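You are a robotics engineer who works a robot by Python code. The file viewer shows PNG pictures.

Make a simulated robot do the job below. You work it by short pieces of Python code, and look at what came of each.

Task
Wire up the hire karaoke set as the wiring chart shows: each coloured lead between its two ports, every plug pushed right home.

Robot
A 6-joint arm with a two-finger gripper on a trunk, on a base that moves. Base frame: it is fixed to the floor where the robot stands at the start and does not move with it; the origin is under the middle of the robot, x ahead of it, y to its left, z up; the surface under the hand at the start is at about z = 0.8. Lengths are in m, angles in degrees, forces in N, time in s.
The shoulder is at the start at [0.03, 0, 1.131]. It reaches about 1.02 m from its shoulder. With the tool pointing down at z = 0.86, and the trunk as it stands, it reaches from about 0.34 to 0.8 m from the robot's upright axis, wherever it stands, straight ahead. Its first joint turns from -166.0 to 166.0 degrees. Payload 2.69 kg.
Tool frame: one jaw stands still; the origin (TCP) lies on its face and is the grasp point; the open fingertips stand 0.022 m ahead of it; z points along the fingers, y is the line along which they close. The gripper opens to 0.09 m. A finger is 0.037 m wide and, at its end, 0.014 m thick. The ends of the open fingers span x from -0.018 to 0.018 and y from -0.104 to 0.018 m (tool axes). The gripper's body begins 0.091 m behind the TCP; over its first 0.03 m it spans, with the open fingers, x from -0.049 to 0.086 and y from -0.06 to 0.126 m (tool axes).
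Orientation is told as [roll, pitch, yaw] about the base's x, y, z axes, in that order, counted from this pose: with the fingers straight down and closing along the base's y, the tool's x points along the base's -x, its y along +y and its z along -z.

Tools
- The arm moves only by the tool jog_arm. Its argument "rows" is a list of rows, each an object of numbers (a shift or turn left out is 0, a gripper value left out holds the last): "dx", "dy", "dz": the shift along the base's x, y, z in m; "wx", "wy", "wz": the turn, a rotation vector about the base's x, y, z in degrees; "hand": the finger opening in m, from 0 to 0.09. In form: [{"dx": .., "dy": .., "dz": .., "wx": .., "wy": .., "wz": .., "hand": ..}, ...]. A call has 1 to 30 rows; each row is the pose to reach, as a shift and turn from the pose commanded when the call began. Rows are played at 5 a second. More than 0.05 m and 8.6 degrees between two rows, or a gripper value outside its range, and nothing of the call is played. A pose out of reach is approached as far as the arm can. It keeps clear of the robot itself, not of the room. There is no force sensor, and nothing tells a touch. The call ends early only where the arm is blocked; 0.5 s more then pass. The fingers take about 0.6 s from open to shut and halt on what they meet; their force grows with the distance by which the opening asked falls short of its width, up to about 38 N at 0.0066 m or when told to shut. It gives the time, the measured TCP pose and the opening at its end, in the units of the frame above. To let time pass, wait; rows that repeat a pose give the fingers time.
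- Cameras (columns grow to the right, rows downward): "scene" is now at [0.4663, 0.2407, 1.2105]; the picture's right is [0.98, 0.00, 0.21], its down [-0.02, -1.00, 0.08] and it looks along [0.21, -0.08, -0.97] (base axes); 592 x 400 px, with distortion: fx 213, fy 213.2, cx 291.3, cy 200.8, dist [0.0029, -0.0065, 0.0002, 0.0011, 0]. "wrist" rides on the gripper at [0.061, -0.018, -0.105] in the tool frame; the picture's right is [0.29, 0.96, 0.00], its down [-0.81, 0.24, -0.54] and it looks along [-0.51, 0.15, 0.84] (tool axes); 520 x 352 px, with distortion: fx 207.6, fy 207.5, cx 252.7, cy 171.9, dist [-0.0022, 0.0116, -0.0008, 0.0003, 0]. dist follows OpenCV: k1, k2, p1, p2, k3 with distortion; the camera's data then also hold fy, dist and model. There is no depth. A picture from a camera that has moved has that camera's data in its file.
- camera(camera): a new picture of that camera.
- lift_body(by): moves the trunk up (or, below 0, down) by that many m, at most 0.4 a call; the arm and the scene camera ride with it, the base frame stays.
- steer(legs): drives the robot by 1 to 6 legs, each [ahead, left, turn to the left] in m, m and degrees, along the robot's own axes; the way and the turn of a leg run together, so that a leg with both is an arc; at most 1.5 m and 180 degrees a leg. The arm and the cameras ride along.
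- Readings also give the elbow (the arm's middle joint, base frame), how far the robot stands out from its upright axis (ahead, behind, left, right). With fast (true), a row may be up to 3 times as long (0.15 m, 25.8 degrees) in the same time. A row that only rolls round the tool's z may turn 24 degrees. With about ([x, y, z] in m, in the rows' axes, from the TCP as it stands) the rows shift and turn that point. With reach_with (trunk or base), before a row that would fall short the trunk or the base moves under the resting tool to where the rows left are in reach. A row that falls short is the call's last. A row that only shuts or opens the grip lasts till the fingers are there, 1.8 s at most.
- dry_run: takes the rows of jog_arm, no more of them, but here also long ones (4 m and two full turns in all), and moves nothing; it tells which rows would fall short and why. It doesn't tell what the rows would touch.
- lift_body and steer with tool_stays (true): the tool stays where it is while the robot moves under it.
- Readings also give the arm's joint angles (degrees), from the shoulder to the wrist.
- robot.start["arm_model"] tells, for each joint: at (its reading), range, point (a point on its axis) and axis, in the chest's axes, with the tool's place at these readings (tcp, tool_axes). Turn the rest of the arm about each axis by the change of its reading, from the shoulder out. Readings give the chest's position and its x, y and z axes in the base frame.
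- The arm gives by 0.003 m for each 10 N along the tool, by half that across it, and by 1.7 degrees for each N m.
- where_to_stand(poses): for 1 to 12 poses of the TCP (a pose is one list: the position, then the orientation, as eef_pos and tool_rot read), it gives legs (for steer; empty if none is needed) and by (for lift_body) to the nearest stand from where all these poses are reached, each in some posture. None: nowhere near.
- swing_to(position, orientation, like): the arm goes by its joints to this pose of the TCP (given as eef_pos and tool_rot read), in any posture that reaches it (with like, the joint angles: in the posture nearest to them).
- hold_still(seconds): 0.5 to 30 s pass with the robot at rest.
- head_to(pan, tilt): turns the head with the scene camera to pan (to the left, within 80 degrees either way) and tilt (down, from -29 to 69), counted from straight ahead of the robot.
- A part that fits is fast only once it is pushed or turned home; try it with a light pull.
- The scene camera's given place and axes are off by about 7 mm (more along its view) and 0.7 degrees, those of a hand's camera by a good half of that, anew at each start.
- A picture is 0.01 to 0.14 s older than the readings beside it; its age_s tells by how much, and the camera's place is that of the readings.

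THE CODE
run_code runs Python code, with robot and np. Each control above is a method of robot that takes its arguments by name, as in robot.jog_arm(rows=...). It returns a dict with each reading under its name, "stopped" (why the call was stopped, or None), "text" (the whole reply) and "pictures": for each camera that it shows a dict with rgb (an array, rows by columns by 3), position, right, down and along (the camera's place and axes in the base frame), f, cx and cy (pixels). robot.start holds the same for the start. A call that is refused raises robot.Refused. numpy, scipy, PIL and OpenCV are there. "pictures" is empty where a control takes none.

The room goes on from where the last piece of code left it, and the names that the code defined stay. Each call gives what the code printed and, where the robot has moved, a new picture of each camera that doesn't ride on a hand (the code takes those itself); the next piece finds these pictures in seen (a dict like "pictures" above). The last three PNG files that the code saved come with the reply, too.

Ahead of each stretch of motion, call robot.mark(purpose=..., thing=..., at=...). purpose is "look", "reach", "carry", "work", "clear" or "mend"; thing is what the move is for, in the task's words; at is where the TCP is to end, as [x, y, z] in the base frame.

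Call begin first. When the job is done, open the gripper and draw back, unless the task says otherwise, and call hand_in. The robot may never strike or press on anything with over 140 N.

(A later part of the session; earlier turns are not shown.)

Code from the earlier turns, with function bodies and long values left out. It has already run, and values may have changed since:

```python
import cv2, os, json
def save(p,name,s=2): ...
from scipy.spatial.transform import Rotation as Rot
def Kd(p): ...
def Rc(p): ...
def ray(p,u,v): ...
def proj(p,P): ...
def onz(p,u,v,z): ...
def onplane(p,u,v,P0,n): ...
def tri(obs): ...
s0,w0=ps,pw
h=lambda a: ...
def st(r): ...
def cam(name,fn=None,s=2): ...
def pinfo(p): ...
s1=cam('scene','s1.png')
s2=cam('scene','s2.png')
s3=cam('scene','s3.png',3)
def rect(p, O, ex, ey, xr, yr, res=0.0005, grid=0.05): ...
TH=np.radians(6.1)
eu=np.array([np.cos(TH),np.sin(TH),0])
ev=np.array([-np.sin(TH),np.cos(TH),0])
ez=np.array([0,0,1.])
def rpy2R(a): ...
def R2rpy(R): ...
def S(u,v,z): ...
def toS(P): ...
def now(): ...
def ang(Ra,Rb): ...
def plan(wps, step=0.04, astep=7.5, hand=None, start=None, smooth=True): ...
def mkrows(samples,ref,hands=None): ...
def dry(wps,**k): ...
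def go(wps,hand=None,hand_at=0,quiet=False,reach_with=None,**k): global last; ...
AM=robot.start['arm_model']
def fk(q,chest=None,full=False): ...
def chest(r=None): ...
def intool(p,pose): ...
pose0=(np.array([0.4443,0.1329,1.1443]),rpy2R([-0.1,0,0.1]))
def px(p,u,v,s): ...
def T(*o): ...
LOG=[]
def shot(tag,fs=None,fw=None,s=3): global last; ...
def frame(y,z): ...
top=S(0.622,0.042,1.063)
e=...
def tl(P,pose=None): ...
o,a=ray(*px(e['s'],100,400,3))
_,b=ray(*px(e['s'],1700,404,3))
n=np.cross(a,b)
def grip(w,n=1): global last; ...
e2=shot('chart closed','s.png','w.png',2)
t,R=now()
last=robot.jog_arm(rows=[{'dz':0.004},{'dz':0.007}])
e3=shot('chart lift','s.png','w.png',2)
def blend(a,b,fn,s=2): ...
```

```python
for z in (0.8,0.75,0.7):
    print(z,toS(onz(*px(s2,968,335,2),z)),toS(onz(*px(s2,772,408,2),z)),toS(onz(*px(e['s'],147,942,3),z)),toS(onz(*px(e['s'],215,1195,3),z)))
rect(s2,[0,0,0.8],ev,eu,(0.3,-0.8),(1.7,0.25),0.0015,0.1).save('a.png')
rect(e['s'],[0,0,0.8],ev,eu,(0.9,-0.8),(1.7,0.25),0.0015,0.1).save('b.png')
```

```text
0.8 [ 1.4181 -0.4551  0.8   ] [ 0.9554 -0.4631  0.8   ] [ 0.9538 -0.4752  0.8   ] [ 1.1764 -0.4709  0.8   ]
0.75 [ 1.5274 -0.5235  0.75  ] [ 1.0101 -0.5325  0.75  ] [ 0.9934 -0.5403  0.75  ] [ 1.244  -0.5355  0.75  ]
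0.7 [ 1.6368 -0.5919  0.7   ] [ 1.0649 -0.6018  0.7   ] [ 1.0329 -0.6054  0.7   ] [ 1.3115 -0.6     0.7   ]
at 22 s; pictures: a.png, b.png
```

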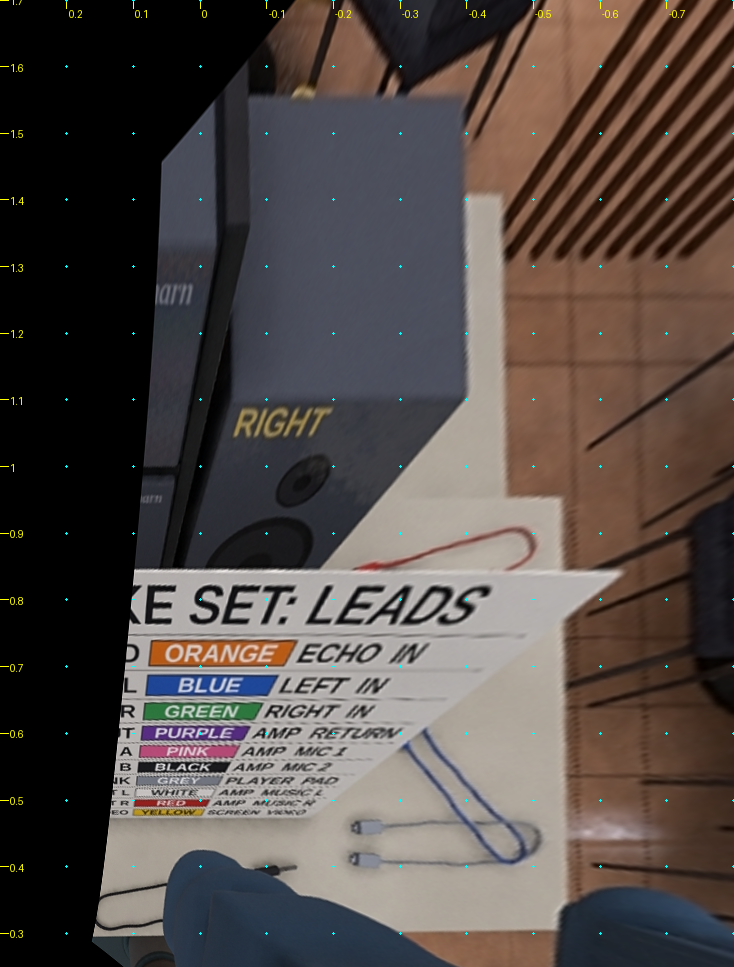

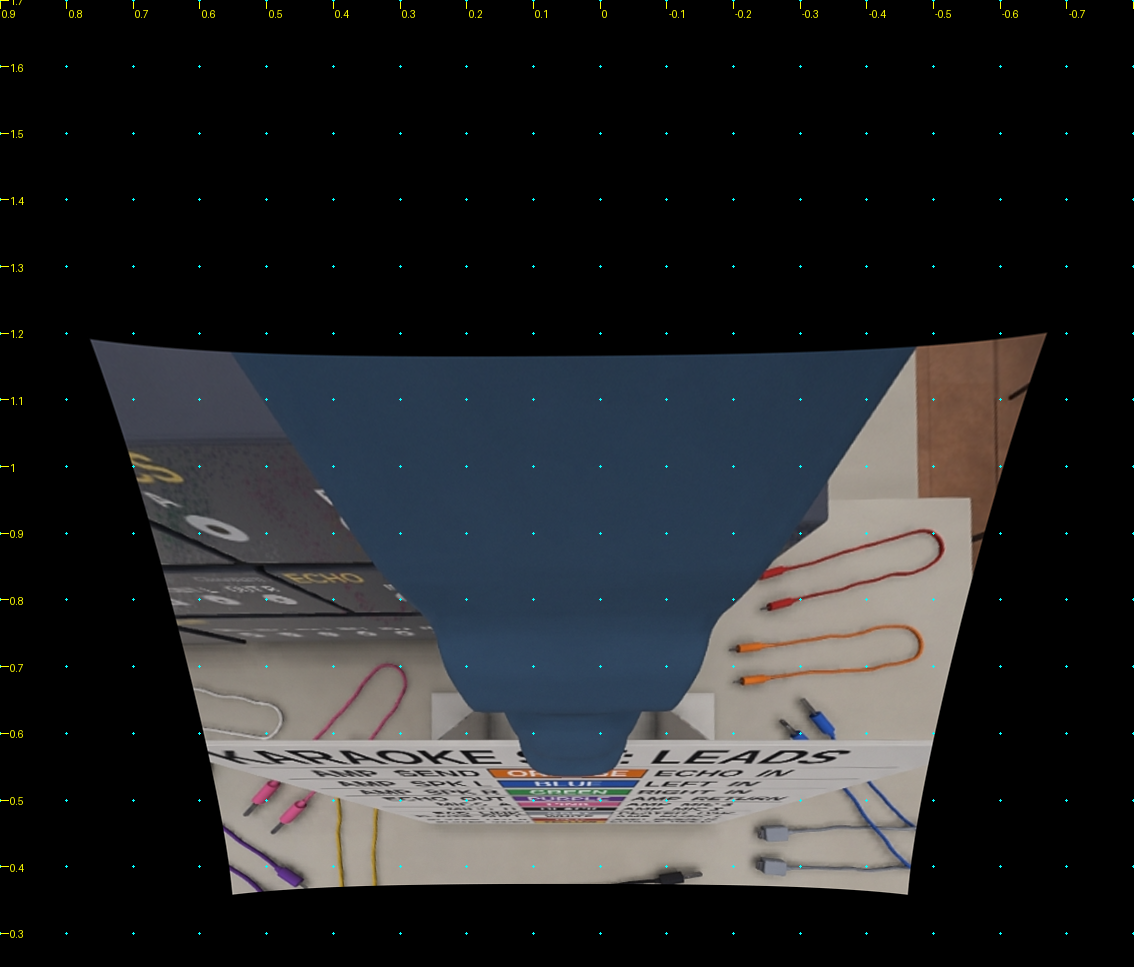

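```python
CH_t,CH_R=e2['pose']
def Rz(a): return Rot.from_euler('z',a,degrees=True).as_matrix()
z0=CH_t[2]
wps=[(S(0.59,0.03,z0+0.045),CH_R),(S(0.50,-0.14,z0+0.055),Rz(-15)@CH_R),(S(0.46,-0.36,z0+0.055),Rz(-60)@CH_R),(S(0.455,-0.515,z0+0.05),Rz(-90)@CH_R),(S(0.455,-0.52,z0+0.022),Rz(-90)@CH_R)]
d=dry(wps,step=0.03,astep=6)
if 'would fall short' not in d['text']:
    robot.mark(purpose='carry',thing='wiring chart',at=S(0.455,-0.52,z0+0.005).tolist())
    go(wps,step=0.03,astep=6); e4=shot('chart over','s.png','w.png',2)
```

```text
every row is in reach
t 27.0 uvz [ 0.4554 -0.523   1.0719] err mm [ 0.4073 -2.9544 -1.    ] aerr 0.33 w 0.0027 q [50.1, 70.6, 0.0, 38.7, 15.8, 96.0, -58.1]
at 27 s; pictures: scene, s.png, w.png
```

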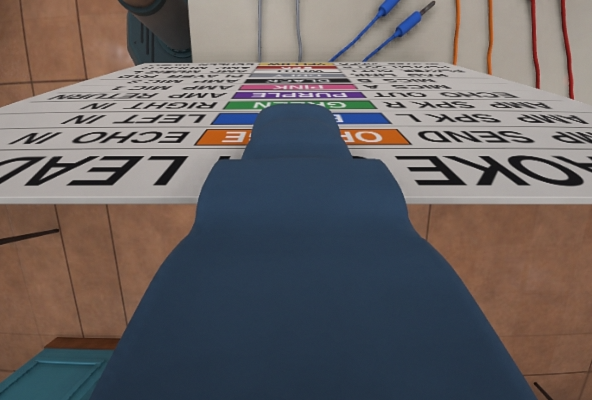

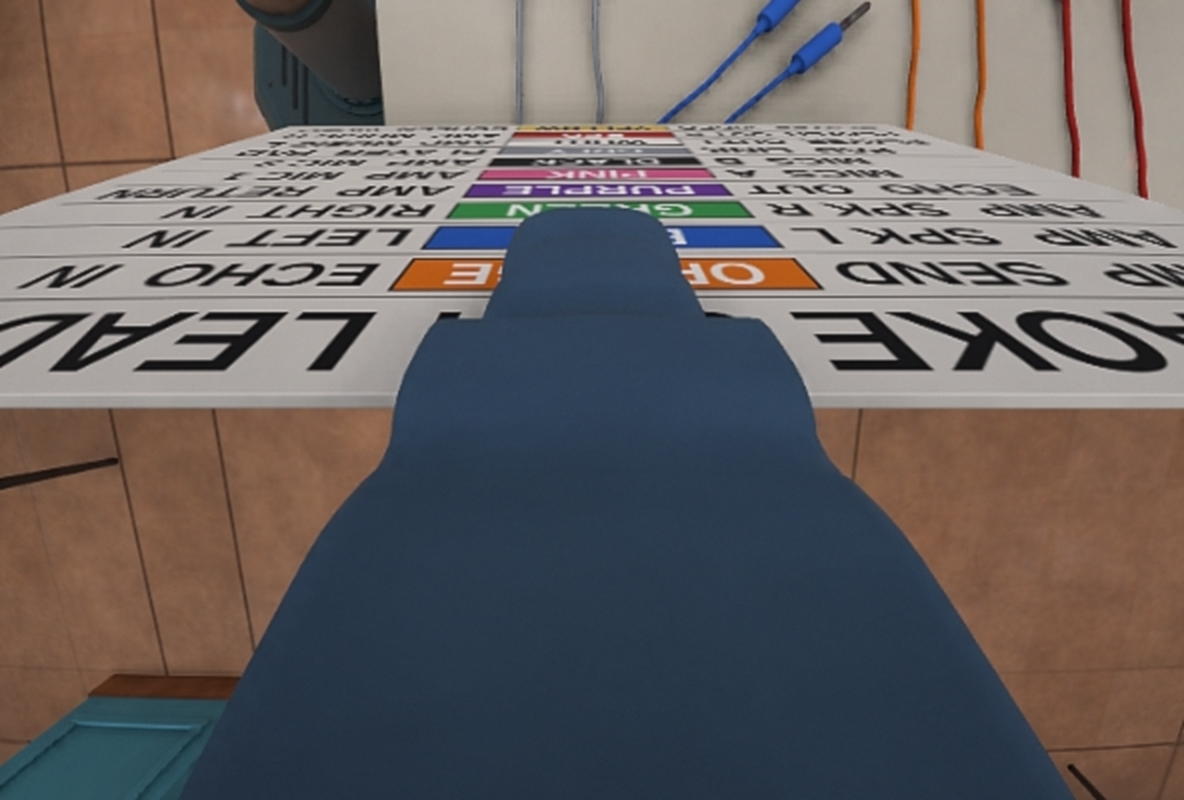

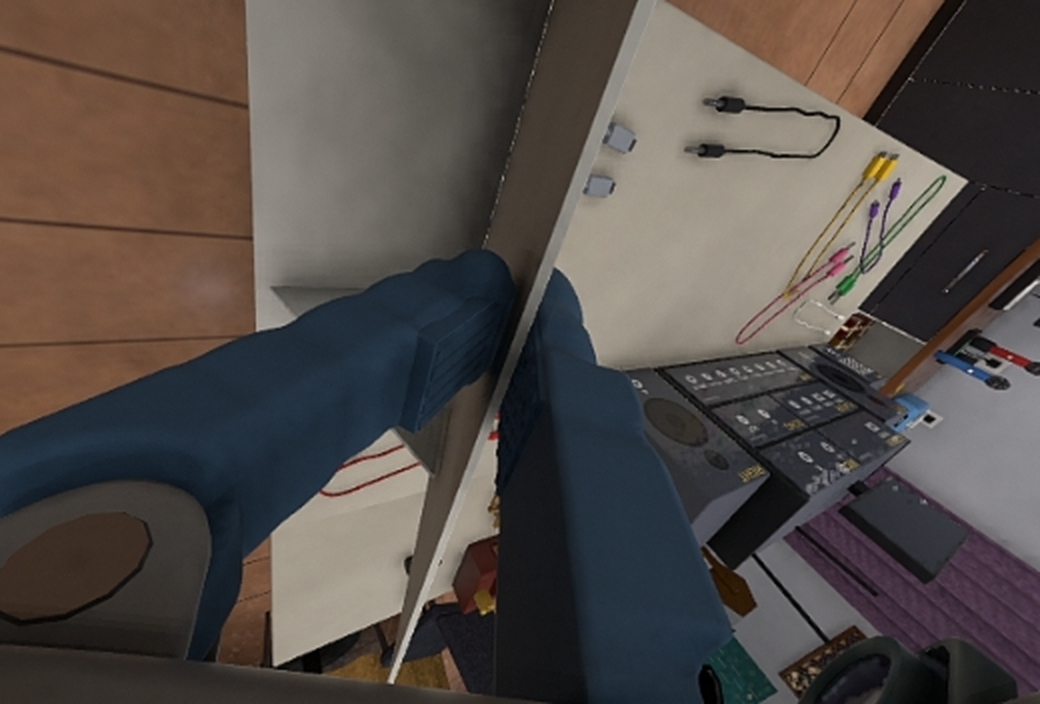

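```python
t,R=now()
go([(t+S(0,0.005,-0.016),R)],step=0.008)
e5=shot('chart down',None,'w1.png',2)
CH2=now()
robot.mark(purpose='clear',thing='wiring chart',at=(CH2[0]-CH2[1][:,2]*0.06).tolist())
grip(0.025)
t,R=now()
go([(t+R[:,1]*0.003-R[:,2]*0.012,R),(t+R[:,1]*0.008-R[:,2]*0.045+S(0,0.004,0.012),R)],step=0.025)
e6=shot('chart left','s.png','w.png',2)
```

```text
t 29.1 uvz [ 0.4553 -0.5141  1.058 ] err mm [-0.0592  3.8564  2.1   ] aerr 0.10 w 0.0027 q [49.7, 69.7, 0.0, 42.9, 15.8, 92.7, -58.7]
width 0.0251 None [ 0.457  -0.5139  1.0577]
t 31.2 uvz [ 0.4533 -0.5259  1.1127] err mm [-3.8332 -0.5783  0.0018] aerr 0.22 w 0.0251 q [50.5, 68.7, 0.0, 36.5, 16.1, 99.9, -57.5]
at 31 s; pictures: scene, w1.png, s.png, w.png
```

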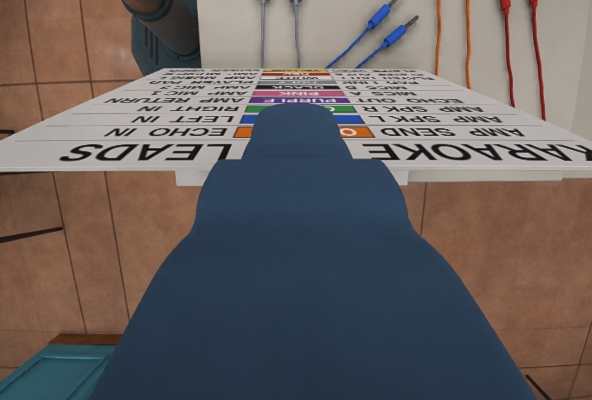

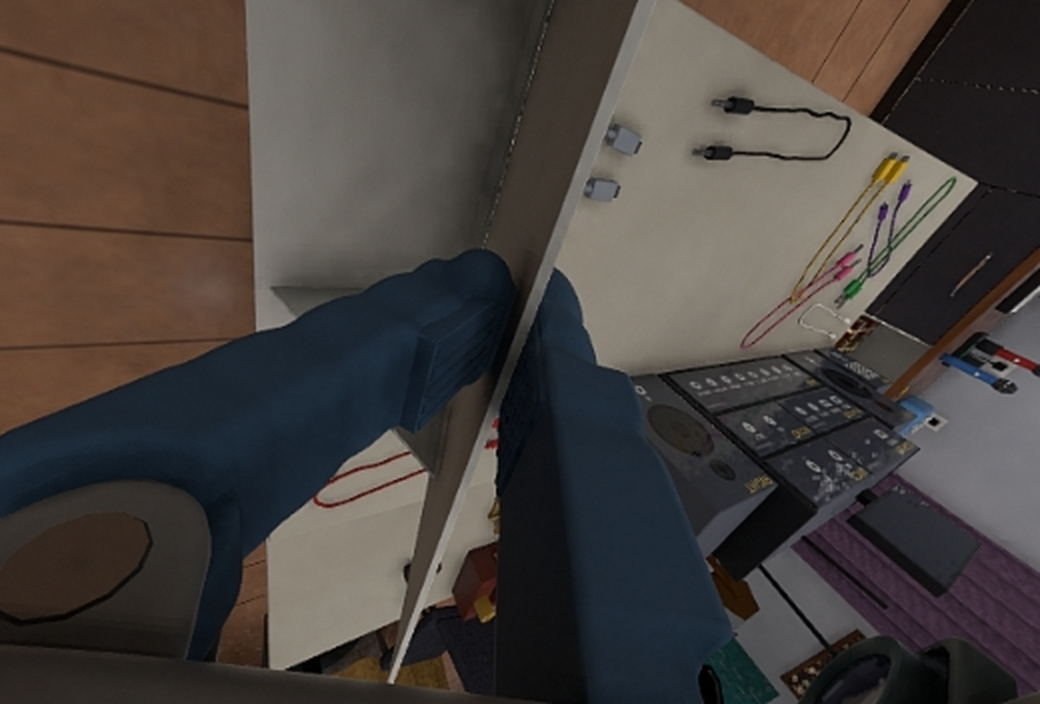

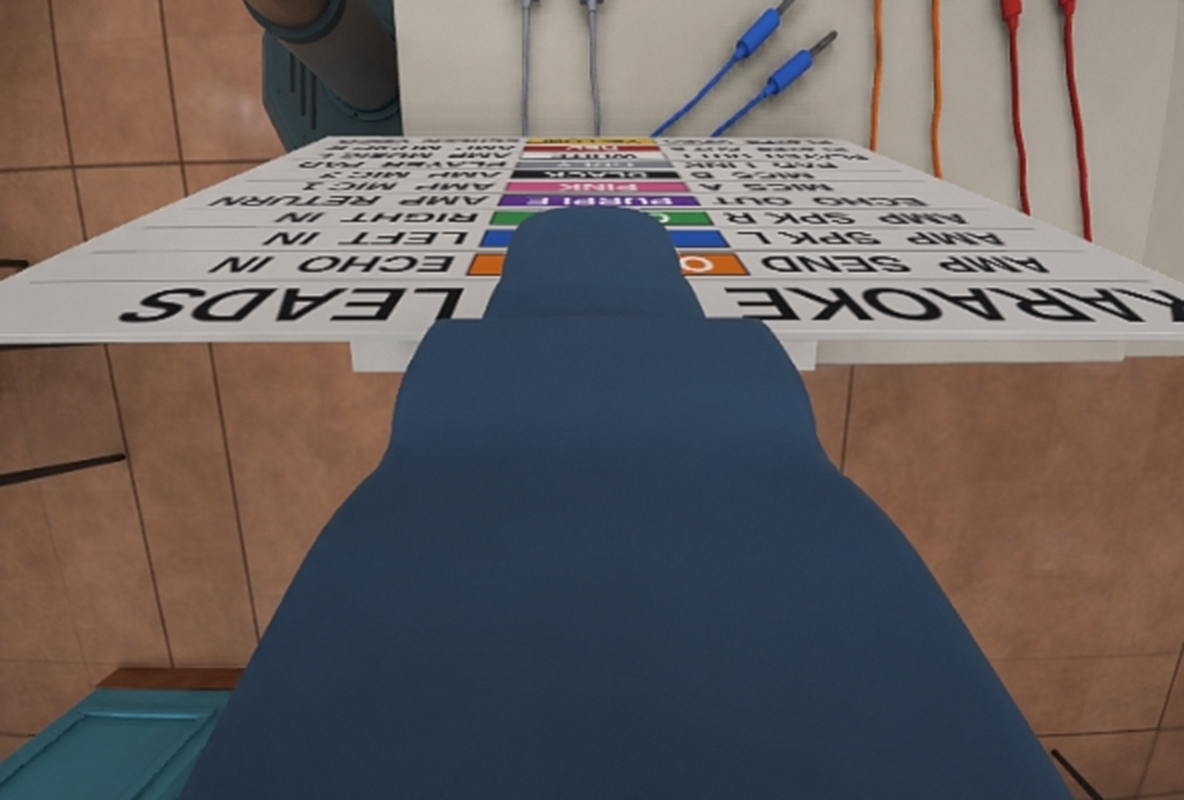

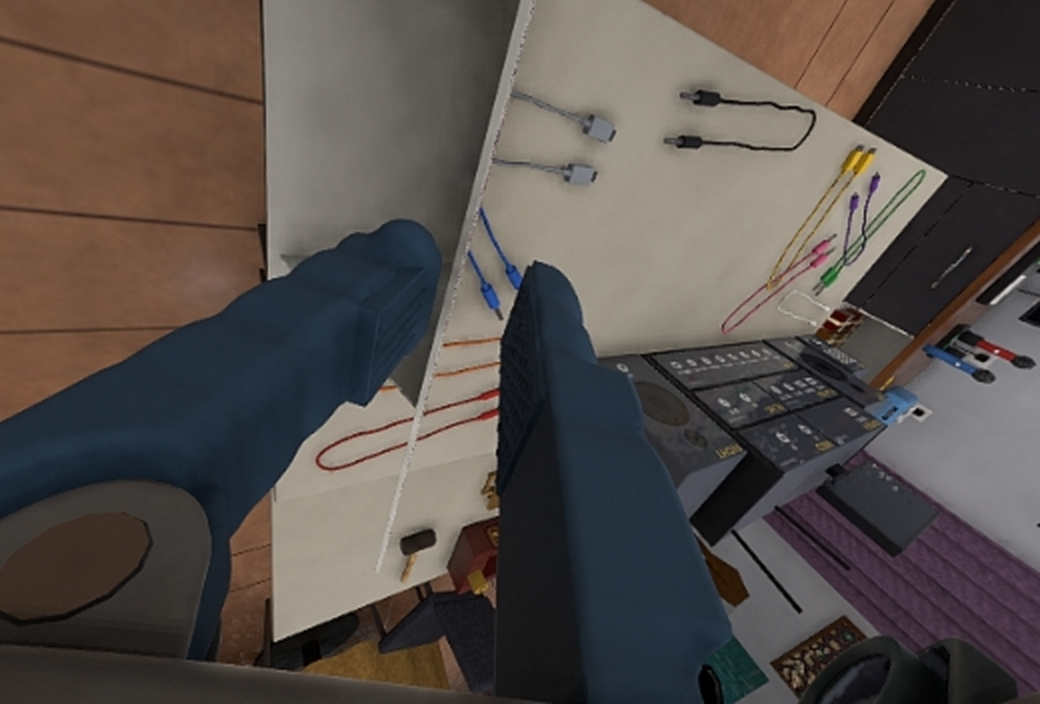

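```python
for e_ in LOG:
    a,A=intool(e_['w'],e_['pose']); 
    Rw=Rc(e_['w']); rel=Rw.T@(e_['s']['position']-e_['w']['position']); rr=Rot.from_matrix(Rw.T@Rc(e_['s'])).as_rotvec()
    pf,Rf=fk(e_['q'],e_['chest'])
    b,B=intool(e_['w'],(pf,Rf))
    print(e_['tag'].ljust(13),'w in tool',a*1000,np.degrees(Rot.from_matrix(A).as_rotvec()).round(2),'| in fk',b*1000,'| s in w',rel*1000,np.degrees(rr).round(2),e_['head'])
```

```text
chart pre     w in tool [  61.1141  -18.5131 -104.5144] [-27.86 -20.58  71.15] | in fk [  62.0804  -19.2387 -104.1441] | s in w [44.085  47.0956 69.7481] [ -5.1  -62.93  86.23] [0.0, 39.9]
chart on      w in tool [  59.6075  -19.5017 -106.7183] [-27.89 -20.73  71.17] | in fk [  60.8974  -20.2453 -105.125 ] | s in w [45.3218 46.523  70.655 ] [ -5.06 -62.92  86.23] [0.0, 39.9]
chart closed  w in tool [  60.2265  -18.5474 -105.0136] [-27.66 -20.72  71.05] | in fk [  61.1531  -19.7355 -104.4026] | s in w [44.5241 46.5244 69.3209] [ -5.13 -62.94  86.36] [0.0, 39.9]
chart lift    w in tool [  61.305   -17.6251 -107.5016] [-27.71 -20.79  71.03] | in fk [  61.5146  -19.1431 -105.5803] | s in w [43.9178 46.0194 70.7117] [ -5.1  -63.02  86.29] [0.0, 39.9]
chart over    w in tool [  61.9586  -16.5747 -105.2124] [-27.88 -20.57  71.04] | in fk [  60.172   -18.6732 -103.4993] | s in w [42.7037 47.7887 69.5731] [ -5.13 -63.06  86.25] [0.0, 39.9]
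chart down    w in tool [  61.2003  -16.7907 -105.9002] [-27.89 -20.51  71.17] | in fk [  59.6775  -18.3305 -104.8438] | s in w [42.6392 46.6777 69.9876] [ -5.24 -62.97  86.17] [0.0, 39.9]
chart left    w in tool [  60.9126  -17.961  -105.8791] [-27.79 -20.77  71.18] | in fk [  59.1324  -18.8282 -104.4189] | s in w [43.34   46.5644 70.4643] [ -5.19 -63.03  86.12] [0.0, 39.9]
at 31 s; pictures: none, as the robot has not moved
```

```python
from scipy.optimize import least_squares
PITCH=30.
def Rg(yawS,pitch=None):
    # tool for a plug pointing at yawS (deg, in set frame), fingers leaning forward
    pitch=PITCH if pitch is None else pitch
    return rpy2R([0,-pitch,yawS+np.degrees(TH)])
LIM=np.array(AM['range'],float)
def ik(p,R,q0,ch):
    idx=[0,1,3,4,5,6]
    def f(x):
        q=np.zeros(7);q[idx]=x; a,B=fk(q,ch); return np.r_[(a-p)*10,Rot.from_matrix(B@R.T).as_rotvec()]
    s=least_squares(f,np.clip(np.array(q0,float)[idx],LIM[idx,0]+.01,LIM[idx,1]-.01),bounds=(LIM[idx,0],LIM[idx,1]),diff_step=1e-5,x_scale=30)
    q=np.zeros(7);q[idx]=s.x; return q,np.linalg.norm(s.fun)
def ikS(u,v,z,yaw,base=(0,0),zc=1.13,pitch=None):
    ch=(S(base[0],base[1],zc)+np.array([0.003,0,0]),np.eye(3))
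    j1=-np.degrees(np.arctan2(v-base[1],u-base[0]))-6
    return ik(S(u,v,z),Rg(yaw,pitch),[j1,55,0,80,0,50,np.clip(-yaw-6-j1,-170,170)],ch)
tests={'green':(0.555,0.60,0.825,-8),'purple':(0.40,0.47,0.825,-125),'orange':(0.68,-0.23,0.825,95),'black':(0.385,-0.09,0.825,-80),'pink':(0.50,0.45,0.825,137),'yellow':(0.34,0.335,0.825,178),
'RIN':(0.72,-0.03,0.86,0),'RINback':(0.64,-0.03,0.86,0),'SPKR':(0.72,0.11,0.86,0),'MIC1':(0.72,0.32,0.86,0),'MICA':(0.72,0.24,1.06,0),'hi':(0.5,0.2,1.42,0)}
for zc in (1.13,1.2,1.27):
    print('chest',zc)
    for k,a in tests.items():
        q,e_=ikS(*a,zc=zc); print('  ',k.ljust(8),q.round(0),'%.3f'%e_)
```

```text
chest 1.13
   green    [-63.  76.   0.  46. -36.  50.  86.] 0.000
   purple   [-58.  71.   0.  56.   0.  83. 172.] 0.097
   orange   [  21.   76.    0.   45.   25.   78. -132.] 0.000
   black    [-11.  42.   0. 137. -88.  29. 172.] 0.051
   pink     [ -40.   64.    0.   72.   36.   57. -126.] 0.000
   yellow   [ -44.   52.    0.  102.   24.   52. -159.] 0.000
   RIN      [ -3.  50.   0.  97.  27.   3. -29.] 0.000
   RINback  [ -3.  44.   0. 113. -12.  -7.   9.] 0.000
   SPKR     [-17.  51.   0.  95. -52.   7.  62.] 0.000
   MIC1     [-36.  59.   0.  77. -40.  22.  64.] 0.000
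   MICA     [-29.  38.   0.  83. -21.  33.  39.] 0.000
   hi       [-36.   0.   0.  82. -15.  72.  32.] 0.000
chest 1.2
   green    [-63.  84.   0.  39. -37.  49.  87.] 0.000
   purple   [-58.  79.   0.  51.   1.  80. 172.] 0.096
   orange   [  21.   85.    0.   38.   26.   76. -133.] 0.000
   black    [-11.  54.   0. 130. -87.  29. 172.] 0.134
   pink     [ -40.   72.    0.   68.   37.   54. -129.] 0.000
   yellow   [ -44.   61.    0.   99.   26.   48. -162.] 0.000
   RIN      [ -3.  58.   0.  95. -24.  -3.  22.] 0.000
   RINback  [ -3.  53.   0. 111.  -6. -14.   4.] 0.000
   SPKR     [-17.  59.   0.  92. -99.   6. 109.] 0.000
   MIC1     [-36.  66.   0.  74. -49.  19.  73.] 0.000
   MICA     [-29.  43.   0.  86. -27.  25.  45.] 0.000
   hi       [-36.  -1.   0.  95. -17.  61.  35.] 0.000
chest 1.27
   green    [-63.  97.   0.  24. -35.  52.  85.] 0.000
   purple   [-58.  89.   0.  41.   1.  80. 172.] 0.096
   orange   [  21.   99.    0.   20.   25.   80. -131.] 0.000
   black    [-11.  65.   0. 122. -86.  29. 172.] 0.189
   pink     [ -40.   80.    0.   61.   38.   53. -130.] 0.000
   yellow   [ -44.   70.    0.   93.   27.   45. -164.] 0.000
   RIN      [ -3.  67.   0.  90. -11.  -7.   8.] 0.000
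   RINback  [ -3.  62.   0. 106.  -5. -18.   2.] 0.000
   SPKR     [ -17.   68.    0.   88. -131.    7.  141.] 0.000
   MIC1     [-36.  74.   0.  69. -56.  17.  81.] 0.000
   MICA     [-29.  49.   0.  87. -36.  20.  54.] 0.000
   hi       [-36.  -1.   0. 105. -19.  51.  39.] 0.000
at 31 s; pictures: none, as the robot has not moved
```

```python
PITCH=27.
def meas(r=None):
    r=r or last; return np.array(r['eef_pos'],float), rpy2R(r['tool_rot'])
CMD=meas()
def now(): return CMD[0].copy(),CMD[1].copy()
def sync(g=1.0):
    global CMD
    p,R=meas(); w=Rot.from_matrix(R@CMD[1].T).as_rotvec()
    CMD=(CMD[0]+g*(p-CMD[0]),Rot.from_rotvec(w*g).as_matrix()@CMD[1])
def play(s,H=None,g=0.25,quiet=False,**kw):
    global last,CMD
    H=H or [None]*len(s); ok=True
    for i in range(0,len(s),30):
        last=robot.jog_arm(rows=mkrows(s[i:i+30],CMD,H[i:i+30]),**kw); CMD=s[min(i+29,len(s)-1)]
        if last['stopped'] or 'short' in last['text']: print('STOPPED',last['text']); ok=False; break
    p,R=meas()
    if not quiet: print('t',last['clock'],'uvz',toS(p),'err mm',((toS(p)-toS(CMD[0]))*1000).round(1),'aerr %.2f'%ang(R,CMD[1]),'w',last['width'],'q',last['joint angles'],'zc',last['chest position'][2])
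    sync(g if ok else 1.0); return ok
def go(wps,hand=None,hand_at=0,g=0.25,quiet=False,check=True,**k):
    s=plan(wps,**k); H=[hand if (hand is not None and i>=int(hand_at*len(s))) else None for i in range(len(s))]
    if check and len(s)>3:
        ss=s if len(s)<=30 else [s[int(i)] for i in np.linspace(0,len(s)-1,30)]
        tx=robot.dry_run(rows=mkrows(ss,CMD))['text']
        if 'would fall short' in tx: raise RuntimeError(tx)
    ok=play(s,H,g,quiet)
    if not ok: raise RuntimeError('move stopped')
def grip(w,n=1):
    global last
    last=robot.jog_arm(rows=[{'hand':w}]*n); print('width',last['width'],last['stopped'],toS(meas()[0]))
def shot(tag,fs=None,fw=None,s=2):
    a=cam('scene',fs,s); b=cam('wrist',fw,s)
    e=dict(tag=tag,s=a,w=b,pose=meas(),cmd=now(),width=last['width'],head=last['head pan, tilt'],q=last['joint angles'],base=last['robot x, y, heading'],chest=chest())
    LOG.append(e); return e
robot.mark(purpose='look',thing='ports of the karaoke set',at=S(0.56,0.10,0.95).tolist())
t,R=now()
go([(t+S(0.02,0.08,0.06),R),(S(0.56,0.10,1.20),Rg(0,45))],hand=0.028)
last=robot.lift_body(by=-0.26); sync(); st(last)
last=robot.head_to(pan=-10,tilt=20); sync(.5)
e=shot('ports R','s.png','w.png',3)
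```

```text
Traceback (most recent call last):
  File "code21", line 37, in <module>
    go([(t+S(0.02,0.08,0.06),R),(S(0.56,0.10,1.20),Rg(0,45))],hand=0.028)
    ~~^^^^^^^^^^^^^^^^^^^^^^^^^^^^^^^^^^^^^^^^^^^^^^^^^^^^^^^^^^^^^^^^^^^
  File "code21", line 25, in go
    if 'would fall short' in tx: raise RuntimeError(tx)
                                 ^^^^^^^^^^^^^^^^^^^^^^
RuntimeError: would fall short: row 16, 17, 18 (row 16: joint 4 at its end (1 is at the shoulder); short by 0.021 m and 2.0 degrees; another posture of the arm reaches the last pose; with reach_with the robot looks for a place from which the rows are in reach)
at 31 s; pictures: scene
```

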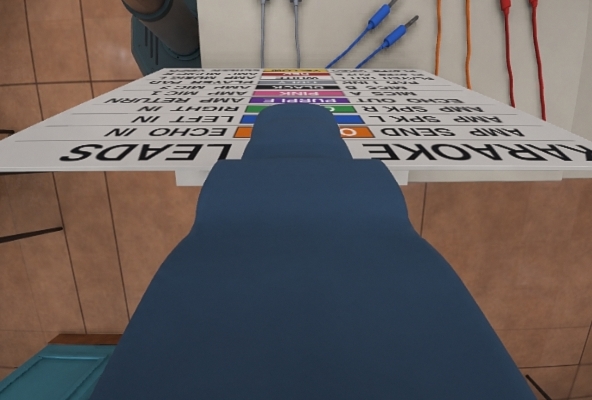

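```python
for a in [(0.60,0.10,0.97,0),(0.55,0.05,0.825,0),(0.64,-0.03,0.86,0),(0.72,-0.03,0.86,0),(0.555,0.60,0.825,-8)]:
    print(a,[ikS(*a,zc=zc)[0].round(0) for zc in (0.95,1.0)])
robot.mark(purpose='look',thing='ports of the karaoke set',at=S(0.60,0.10,0.97).tolist())
t,R=now()
go([(t+S(0.02,0.08,0.06),R),(S(0.60,0.10,1.25),Rg(0))],hand=0.028)
last=robot.lift_body(by=-0.28); sync(); st(last)
last=robot.head_to(pan=-10,tilt=20); sync(.5)
e=shot('ports R','s.png','w.png',3)
```

```text
(0.6, 0.1, 0.97, 0) [array([-19.,  13.,   0., 107., -10.,  34.,  20.]), array([-19.,  16.,   0., 111., -13.,  27.,  23.])]
(0.55, 0.05, 0.825, 0) [array([-14.,  19.,   0., 126., -23.,   9.,  29.]), array([-14.,  25.,   0., 128., -80.,   3.,  87.])]
(0.64, -0.03, 0.86, 0) [array([ -3.,  25.,   0., 109.,   4.,  19.,  -6.]), array([ -3.,  29.,   0., 111.,   6.,  13.,  -9.])]
(0.72, -0.03, 0.86, 0) [array([-4., 34.,  0., 93.,  3., 26., -5.]), array([-4., 38.,  0., 95.,  3., 20., -5.])]
(0.555, 0.6, 0.825, -8) [array([-62.,  62.,   0.,  45., -27.,  63.,  74.]), array([-62.,  65.,   0.,  47., -28.,  59.,  77.])]
t 36.0 uvz [0.6035 0.0997 1.2492] err mm [ 3.5 -0.3 -0.8] aerr 0.10 w 0.0281 q [-18.6, 15.5, 0.0, 110.4, -11.9, 28.1, 21.7] zc 1.2702
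{'stopped': None, 'clock': 40.1, 'eef_pos': [0.5879, 0.1633, 0.9712], 'tool_rot': [0.0, -26.9, 6.2], 'width': 0.0281, 'joint angles': [-18.6, 15.5, 0.0, 110.2, -11.8, 28.3, 21.6], 'robot x, y, heading': [-0.0013, 0.0019, 0.1], 'chest position': [0.0019, 0.0012, 0.9922], 'trunk travel left (down, up)': [-0.06, 0.48], 'head pan, tilt': [0.0, 39.9]}
at 41 s; pictures: scene, s.png, w.png
```

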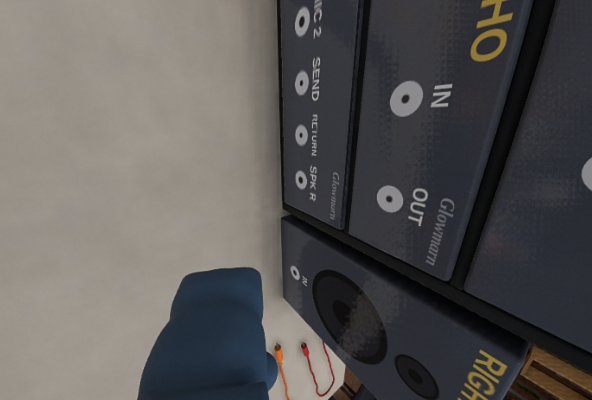

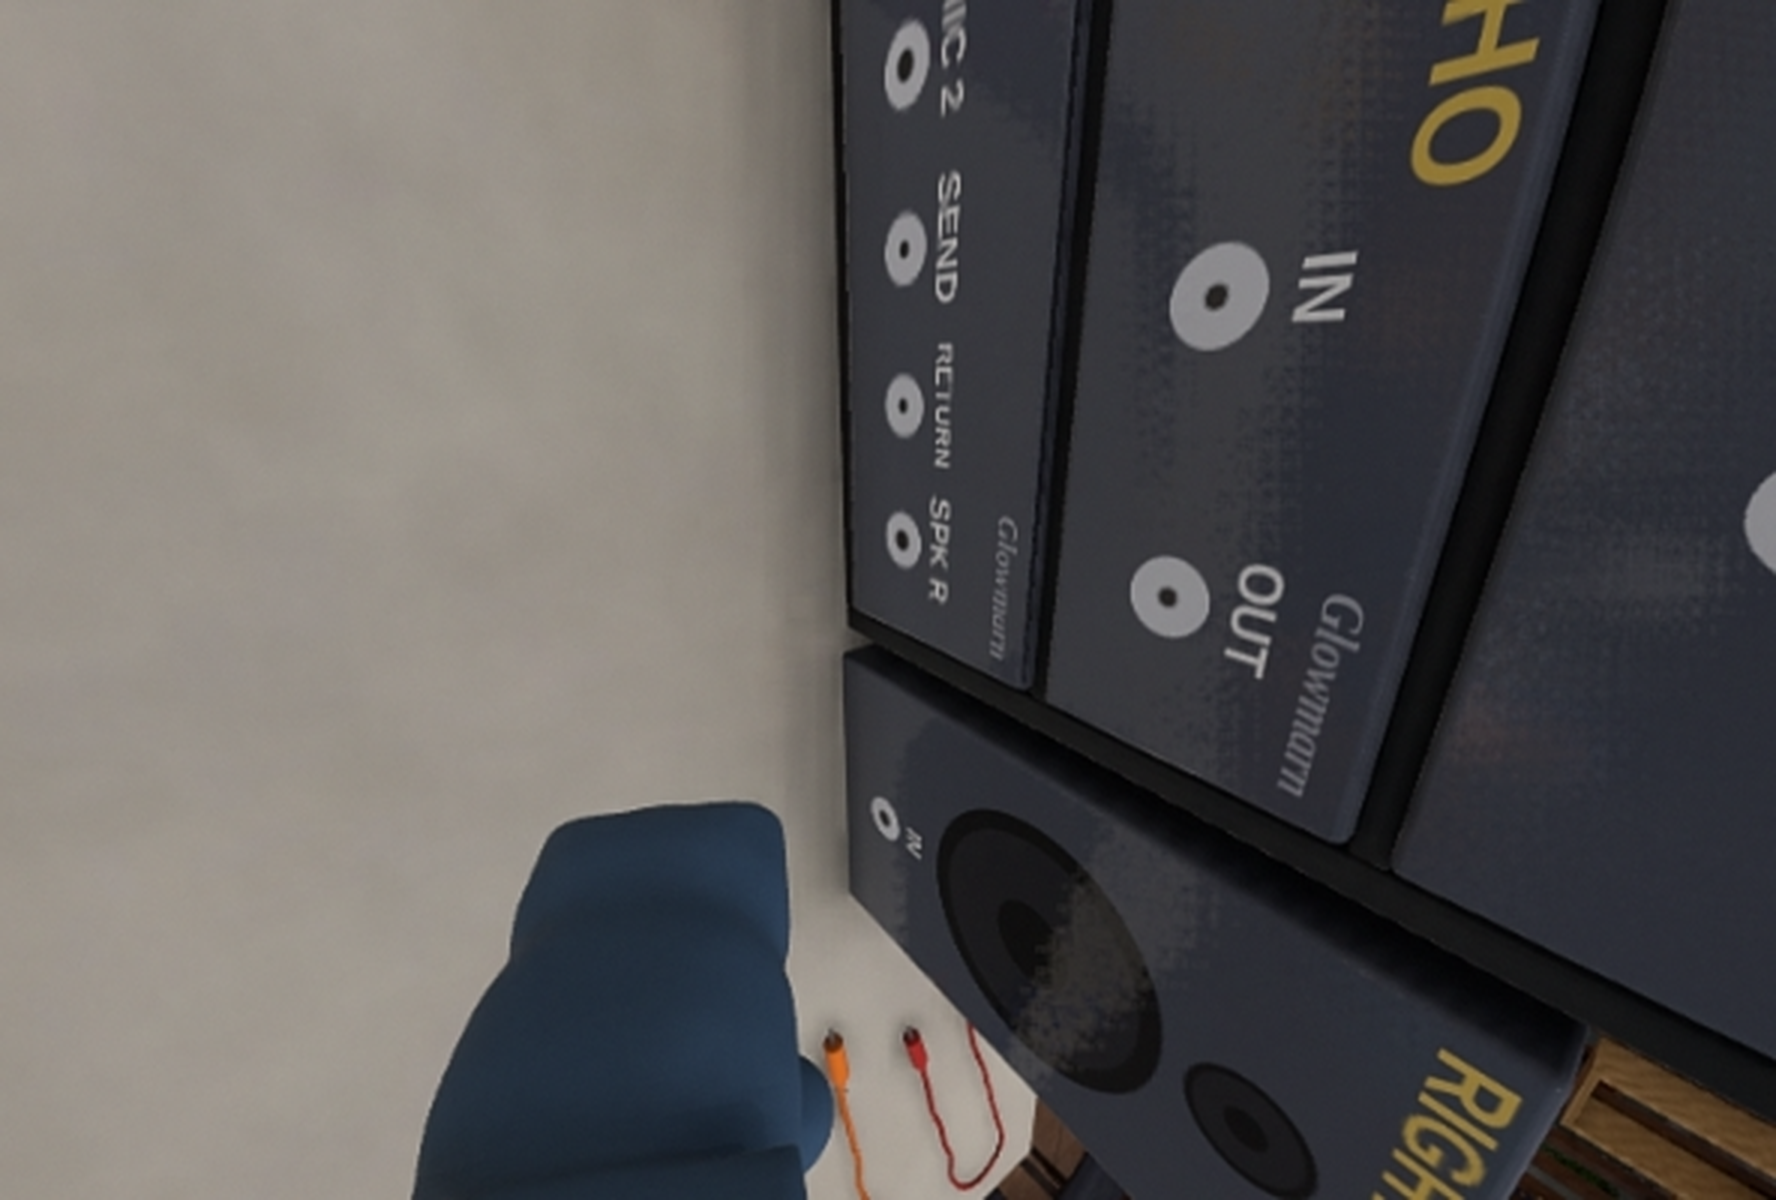

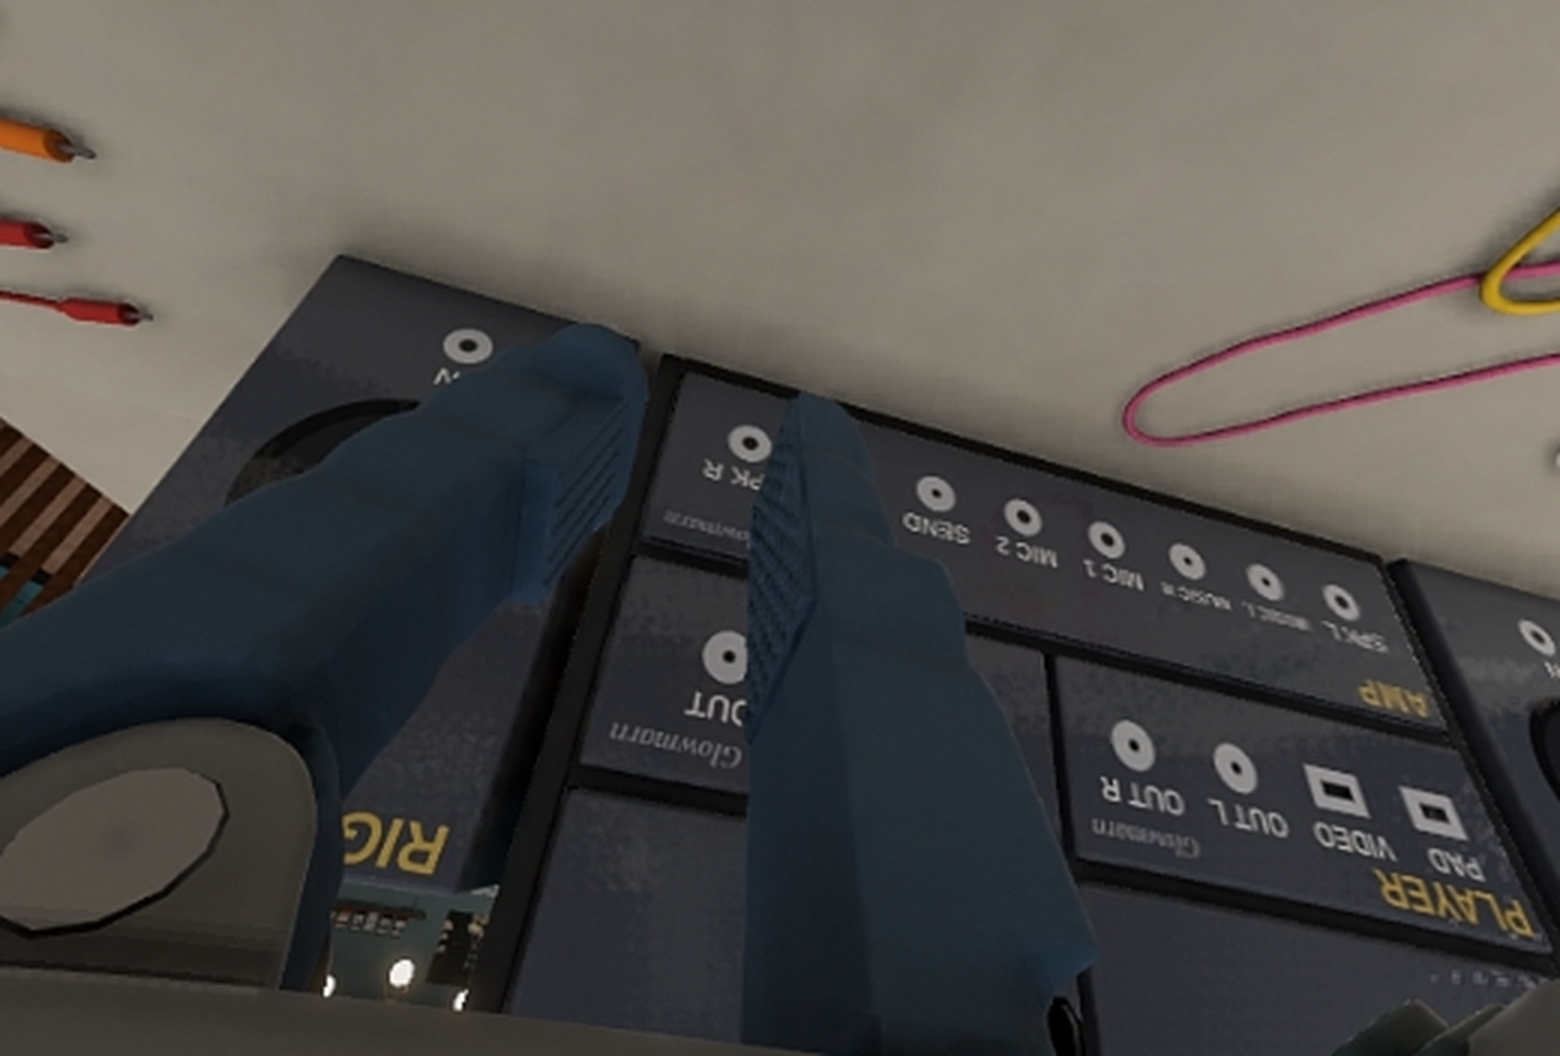

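```python
from scipy import ndimage as ndi
print('SPKR',T(px(e['s'],903,540,3),px(e['w'],749,443,3)))
print('SEND',T(px(e['s'],904,249,3),px(e['w'],936,493,3)))
print('MIC2',T(px(e['s'],905,65,3),px(e['w'],1023,517,3)))
print('EOUT',T(px(e['s'],1168,597,3),px(e['w'],729,657,3)))
print('RIN',T(px(e['s'],885,818,3),px(e['w'],468,345,3)))
for n,a in dict(MIC1=(1107,539),MUSR=(1187,561),MUSL=(1265,581),SPKL=(1340,602),LIN=(1536,637),OUTR=(1133,745),OUTL=(1235,768),PVID=(1336,791),PPAD=(1434,814),SPKR=(749,443),RIN=(468,345)).items():
    print(n,toS(onplane(*px(e['w'],*a,3),0.745*eu,eu)))
rect(e['w'],0.745*eu,ev,ez,(0.7,-0.15),(1.1,0.78),0.0006).save('a.png')
```

```text
SPKR (array([0.7475, 0.116 , 0.8426]), [0.0001, 0.0001])
SEND (array([0.7456, 0.2186, 0.8432]), [0.0003, 0.0003])
MIC2 (array([0.7441, 0.2693, 0.8443]), [0.0006, 0.0006])
EOUT (array([0.7472, 0.1234, 0.9537]), [0.0, 0.0])
RIN (array([ 0.7486, -0.0268,  0.8302]), [0.0005, 0.0005])
MIC1 [0.745  0.3212 0.8434]
MUSR [0.745  0.3727 0.8436]
MUSL [0.745  0.4252 0.8428]
SPKL [0.745  0.4767 0.8433]
LIN [0.745  0.6254 0.8302]
OUTR [0.745  0.3143 0.9546]
OUTL [0.745  0.369  0.9548]
PVID [0.745  0.4253 0.955 ]
PPAD [0.745  0.4812 0.9554]
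SPKR [0.745  0.1156 0.8447]
RIN [ 0.745  -0.0251  0.8326]
at 41 s; pictures: a.png
```

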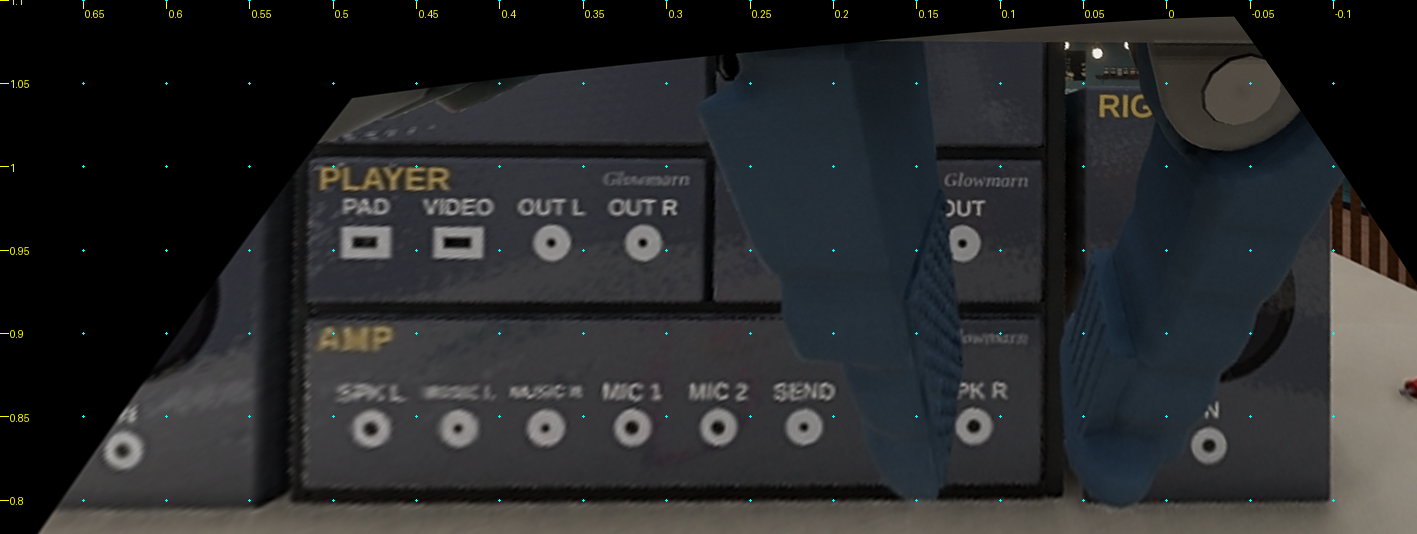

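```python
PORT0={'SPKR':(0.116,0.8435),'RET':(0.1673,0.8435),'SEND':(0.2186,0.8435),'MIC2':(0.2695,0.8435),'MIC1':(0.321,0.8435),'MUSR':(0.3725,0.8435),'MUSL':(0.4245,0.8435),'SPKL':(0.476,0.8435),
'RIN':(-0.026,0.831),'LIN':(0.623,0.831),'EOUT':(0.1234,0.954),'EIN':(0.194,0.954),'OUTR':(0.314,0.954),'OUTL':(0.369,0.954),'PVID':(0.425,0.954),'PPAD':(0.481,0.954),
'MICB':(0.161,1.048),'MICA':(0.245,1.048),'SVID':(0.46,1.048),'LINK':(0.795,0.831)}
RECTP={'PVID','PPAD','SVID','LINK'}
PORT={k:S(0.745,*a) for k,a in PORT0.items()}
def patch(p,C,ex,ey,half,res):
    return np.array(rect(p,C,ex,ey,(-half,half),(-half,half),res,grid=0))
def findport(p,name,C=None,tol=0.012):
    C=PORT[name] if C is None else C
    Q=(C-p['position'])@Rc(p)
    if Q[2]<0.03: return None
    uv=proj(p,C)[0]; Hh,Ww=p['rgb'].shape[:2]
    if not(6<uv[0]<Ww-6 and 6<uv[1]<Hh-6) or abs(Q[0]/Q[2])>1.6 or abs(Q[1]/Q[2])>1.3: return None
    res=0.00025;half=0.032
    im=patch(p,C,ev,ez,half,res).astype(float); g=im.min(2); n=g.shape[0]
    lo=np.percentile(g[g>0],40) if (g>0).any() else 0; c=n//2; hi=np.percentile(g[c-70:c+70,c-70:c+70],95)
    if hi<lo+35: return None
    m=ndi.binary_fill_holes(g>(lo+hi)/2); m=ndi.binary_opening(m,iterations=6); L,k=ndi.label(m); best=None
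    for i in range(1,k+1):
        mm=L==i; A=mm.sum()*res*res; yy,xx=np.nonzero(mm); cx,cy=xx.mean(),yy.mean()
        d=np.array([cx*res-half,cy*res-half])
        if np.linalg.norm(d)>tol: continue
        sx,sy=xx.std()*res,yy.std()*res
        if name in RECTP: ok=5.0e-4<A<6.9e-4 and 0.0078<sx<0.0096 and 0.0050<sy<0.0066
        else: ok=3.3e-4<A<4.4e-4 and 0.9<sx/sy<1.11 and abs(A/(4*np.pi*sx*sy)-1)<0.02
        if ok: best=(proj(p,C+d[0]*ev+d[1]*ez)[0],d,A)
    return best
OLD=[dict(tag='start',s=s0,w=w0,pose=pose0,cmd=pose0,head=[-12.4,4.4]),dict(tag='s1',s=s1,pose=pose0,head=[0,-27.1]),dict(tag='s2',s=s2,pose=pose0,head=[-20,42]),dict(tag='s3',s=s3,pose=pose0,head=[-48,-27])]
for e_ in OLD+LOG:
    for c in 'sw':
        if c in e_:
            o={k:findport(e_[c],k,tol=0.02) for k in PORT}; o={k:v for k,v in o.items() if v}
            print(e_['tag'],c,{k:((v[1]*1000).round(1).tolist(),round(v[2]*1e6)) for k,v in o.items()})
```

```text
start s {'MUSR': ([-1.7, 1.0], 360), 'MUSL': ([-2.3, 0.1], 368), 'SPKL': ([-2.1, -0.7], 372), 'OUTR': ([0.1, 0.7], 356), 'OUTL': ([-0.8, 0.2], 367), 'MICB': ([1.4, 1.7], 356), 'MICA': ([0.1, 1.2], 356)}
start w {'MUSL': ([-0.3, -2.9], 368), 'SPKL': ([-0.3, -2.8], 371), 'LIN': ([-2.1, -3.1], 383), 'OUTL': ([0.3, -2.3], 343), 'PVID': ([-0.5, -2.5], 513), 'PPAD': ([-1.9, -2.4], 535), 'SVID': ([-3.0, -1.0], 523), 'LINK': ([-6.6, -3.6], 557)}
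s1 s {'MIC1': ([-5.0, 5.5], 349), 'MUSR': ([-5.8, 4.8], 351), 'MUSL': ([-7.0, 4.4], 359), 'SPKL': ([-7.3, 3.8], 359), 'LIN': ([-9.9, 2.3], 394), 'OUTR': ([-3.7, 3.5], 355), 'OUTL': ([-5.0, 3.1], 359), 'PVID': ([-5.9, 2.7], 529), 'PPAD': ([-7.8, 2.2], 525), 'SVID': ([-7.6, 2.5], 531), 'LINK': ([-14.5, 0.3], 609)}
s2 s {}
s3 s {'SPKR': ([-2.1, 0.2], 350), 'RET': ([-3.0, -1.3], 356), 'SEND': ([-3.5, -2.4], 340), 'MIC2': ([-3.2, -4.0], 365), 'MIC1': ([-3.4, -5.7], 370), 'MUSR': ([-3.3, -6.9], 358), 'MUSL': ([-2.8, -7.8], 381), 'SPKL': ([-1.7, -9.6], 388), 'LIN': ([0.5, -13.5], 416), 'EOUT': ([-2.5, -1.0], 350), 'EIN': ([-2.3, -2.5], 362), 'OUTR': ([-1.8, -5.1], 370), 'OUTL': ([-1.9, -6.3], 372), 'PVID': ([-1.3, -7.3], 567), 'PPAD': ([-1.7, -8.0], 518), 'MICB': ([-2.0, -1.5], 364), 'MICA': ([-2.4, -2.6], 360), 'SVID': ([-1.7, -5.4], 549)}
chart pre s {'MICA': ([8.2, -7.9], 404)}
chart pre w {}
chart on s {'MIC2': ([6.3, -11.2], 407), 'MIC1': ([8.9, -12.4], 402), 'MUSR': ([12.3, -13.6], 406), 'OUTR': ([9.2, -7.3], 404)}
chart on w {'SPKR': ([3.3, -10.3], 389), 'RET': ([6.3, -13.6], 416), 'EOUT': ([3.3, -5.9], 396)}
chart closed s {'MIC2': ([6.1, -10.7], 407), 'MIC1': ([8.7, -12.4], 406), 'MUSR': ([12.0, -13.5], 412), 'OUTR': ([9.1, -7.2], 403)}
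chart closed w {'SPKR': ([7.3, -18.1], 416), 'EOUT': ([7.5, -11.2], 420)}
chart lift s {'MIC2': ([6.4, -12.8], 406), 'MIC1': ([9.1, -14.5], 423), 'MUSR': ([12.4, -15.6], 421), 'OUTR': ([9.2, -8.5], 404)}
chart lift w {'SPKR': ([7.0, -18.1], 425), 'EOUT': ([6.4, -10.2], 420)}
chart over s {}
chart over w {'EOUT': ([15.2, 0.1], 354), 'EIN': ([18.0, 0.2], 391), 'MICB': ([15.9, 0.8], 403)}
chart down s {}
chart down w {'EOUT': ([13.0, 2.9], 383), 'EIN': ([15.0, 2.0], 362), 'MICB': ([11.8, 3.6], 375), 'MICA': ([14.0, 4.0], 407), 'SVID': ([16.2, 6.1], 542)}
chart left s {}
chart left w {'SEND': ([17.3, 2.8], 417), 'EOUT': ([12.9, 2.6], 345), 'OUTR': ([19.2, 2.2], 432), 'MICB': ([13.1, 3.5], 395), 'MICA': ([14.7, 4.1], 393), 'SVID': ([17.0, 4.9], 565)}
ports R s {'SPKR': ([1.0, 1.8], 362), 'RET': ([0.2, 1.0], 363), 'SEND': ([-0.1, 0.2], 371), 'MIC2': ([0.5, -0.7], 373), 'RIN': ([3.8, 4.2], 344), 'EOUT': ([0.8, 0.7], 360), 'EIN': ([1.2, 0.3], 369)}
ports R w {'SPKR': ([-0.1, 1.0], 369), 'SEND': ([-0.9, 0.6], 362), 'MIC2': ([-0.4, 0.5], 366), 'MIC1': ([-0.3, 0.3], 370), 'MUSR': ([0.1, 0.1], 371), 'MUSL': ([0.4, -0.2], 377), 'SPKL': ([1.4, -0.4], 377), 'RIN': ([0.9, 2.0], 354), 'LIN': ([3.1, -0.9], 384), 'OUTR': ([0.2, 0.5], 364), 'OUTL': ([0.0, 0.6], 373), 'PVID': ([0.1, 0.7], 544), 'PPAD': ([-0.3, 0.8], 556)}
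at 41 s; pictures: none, as the robot has not moved
```

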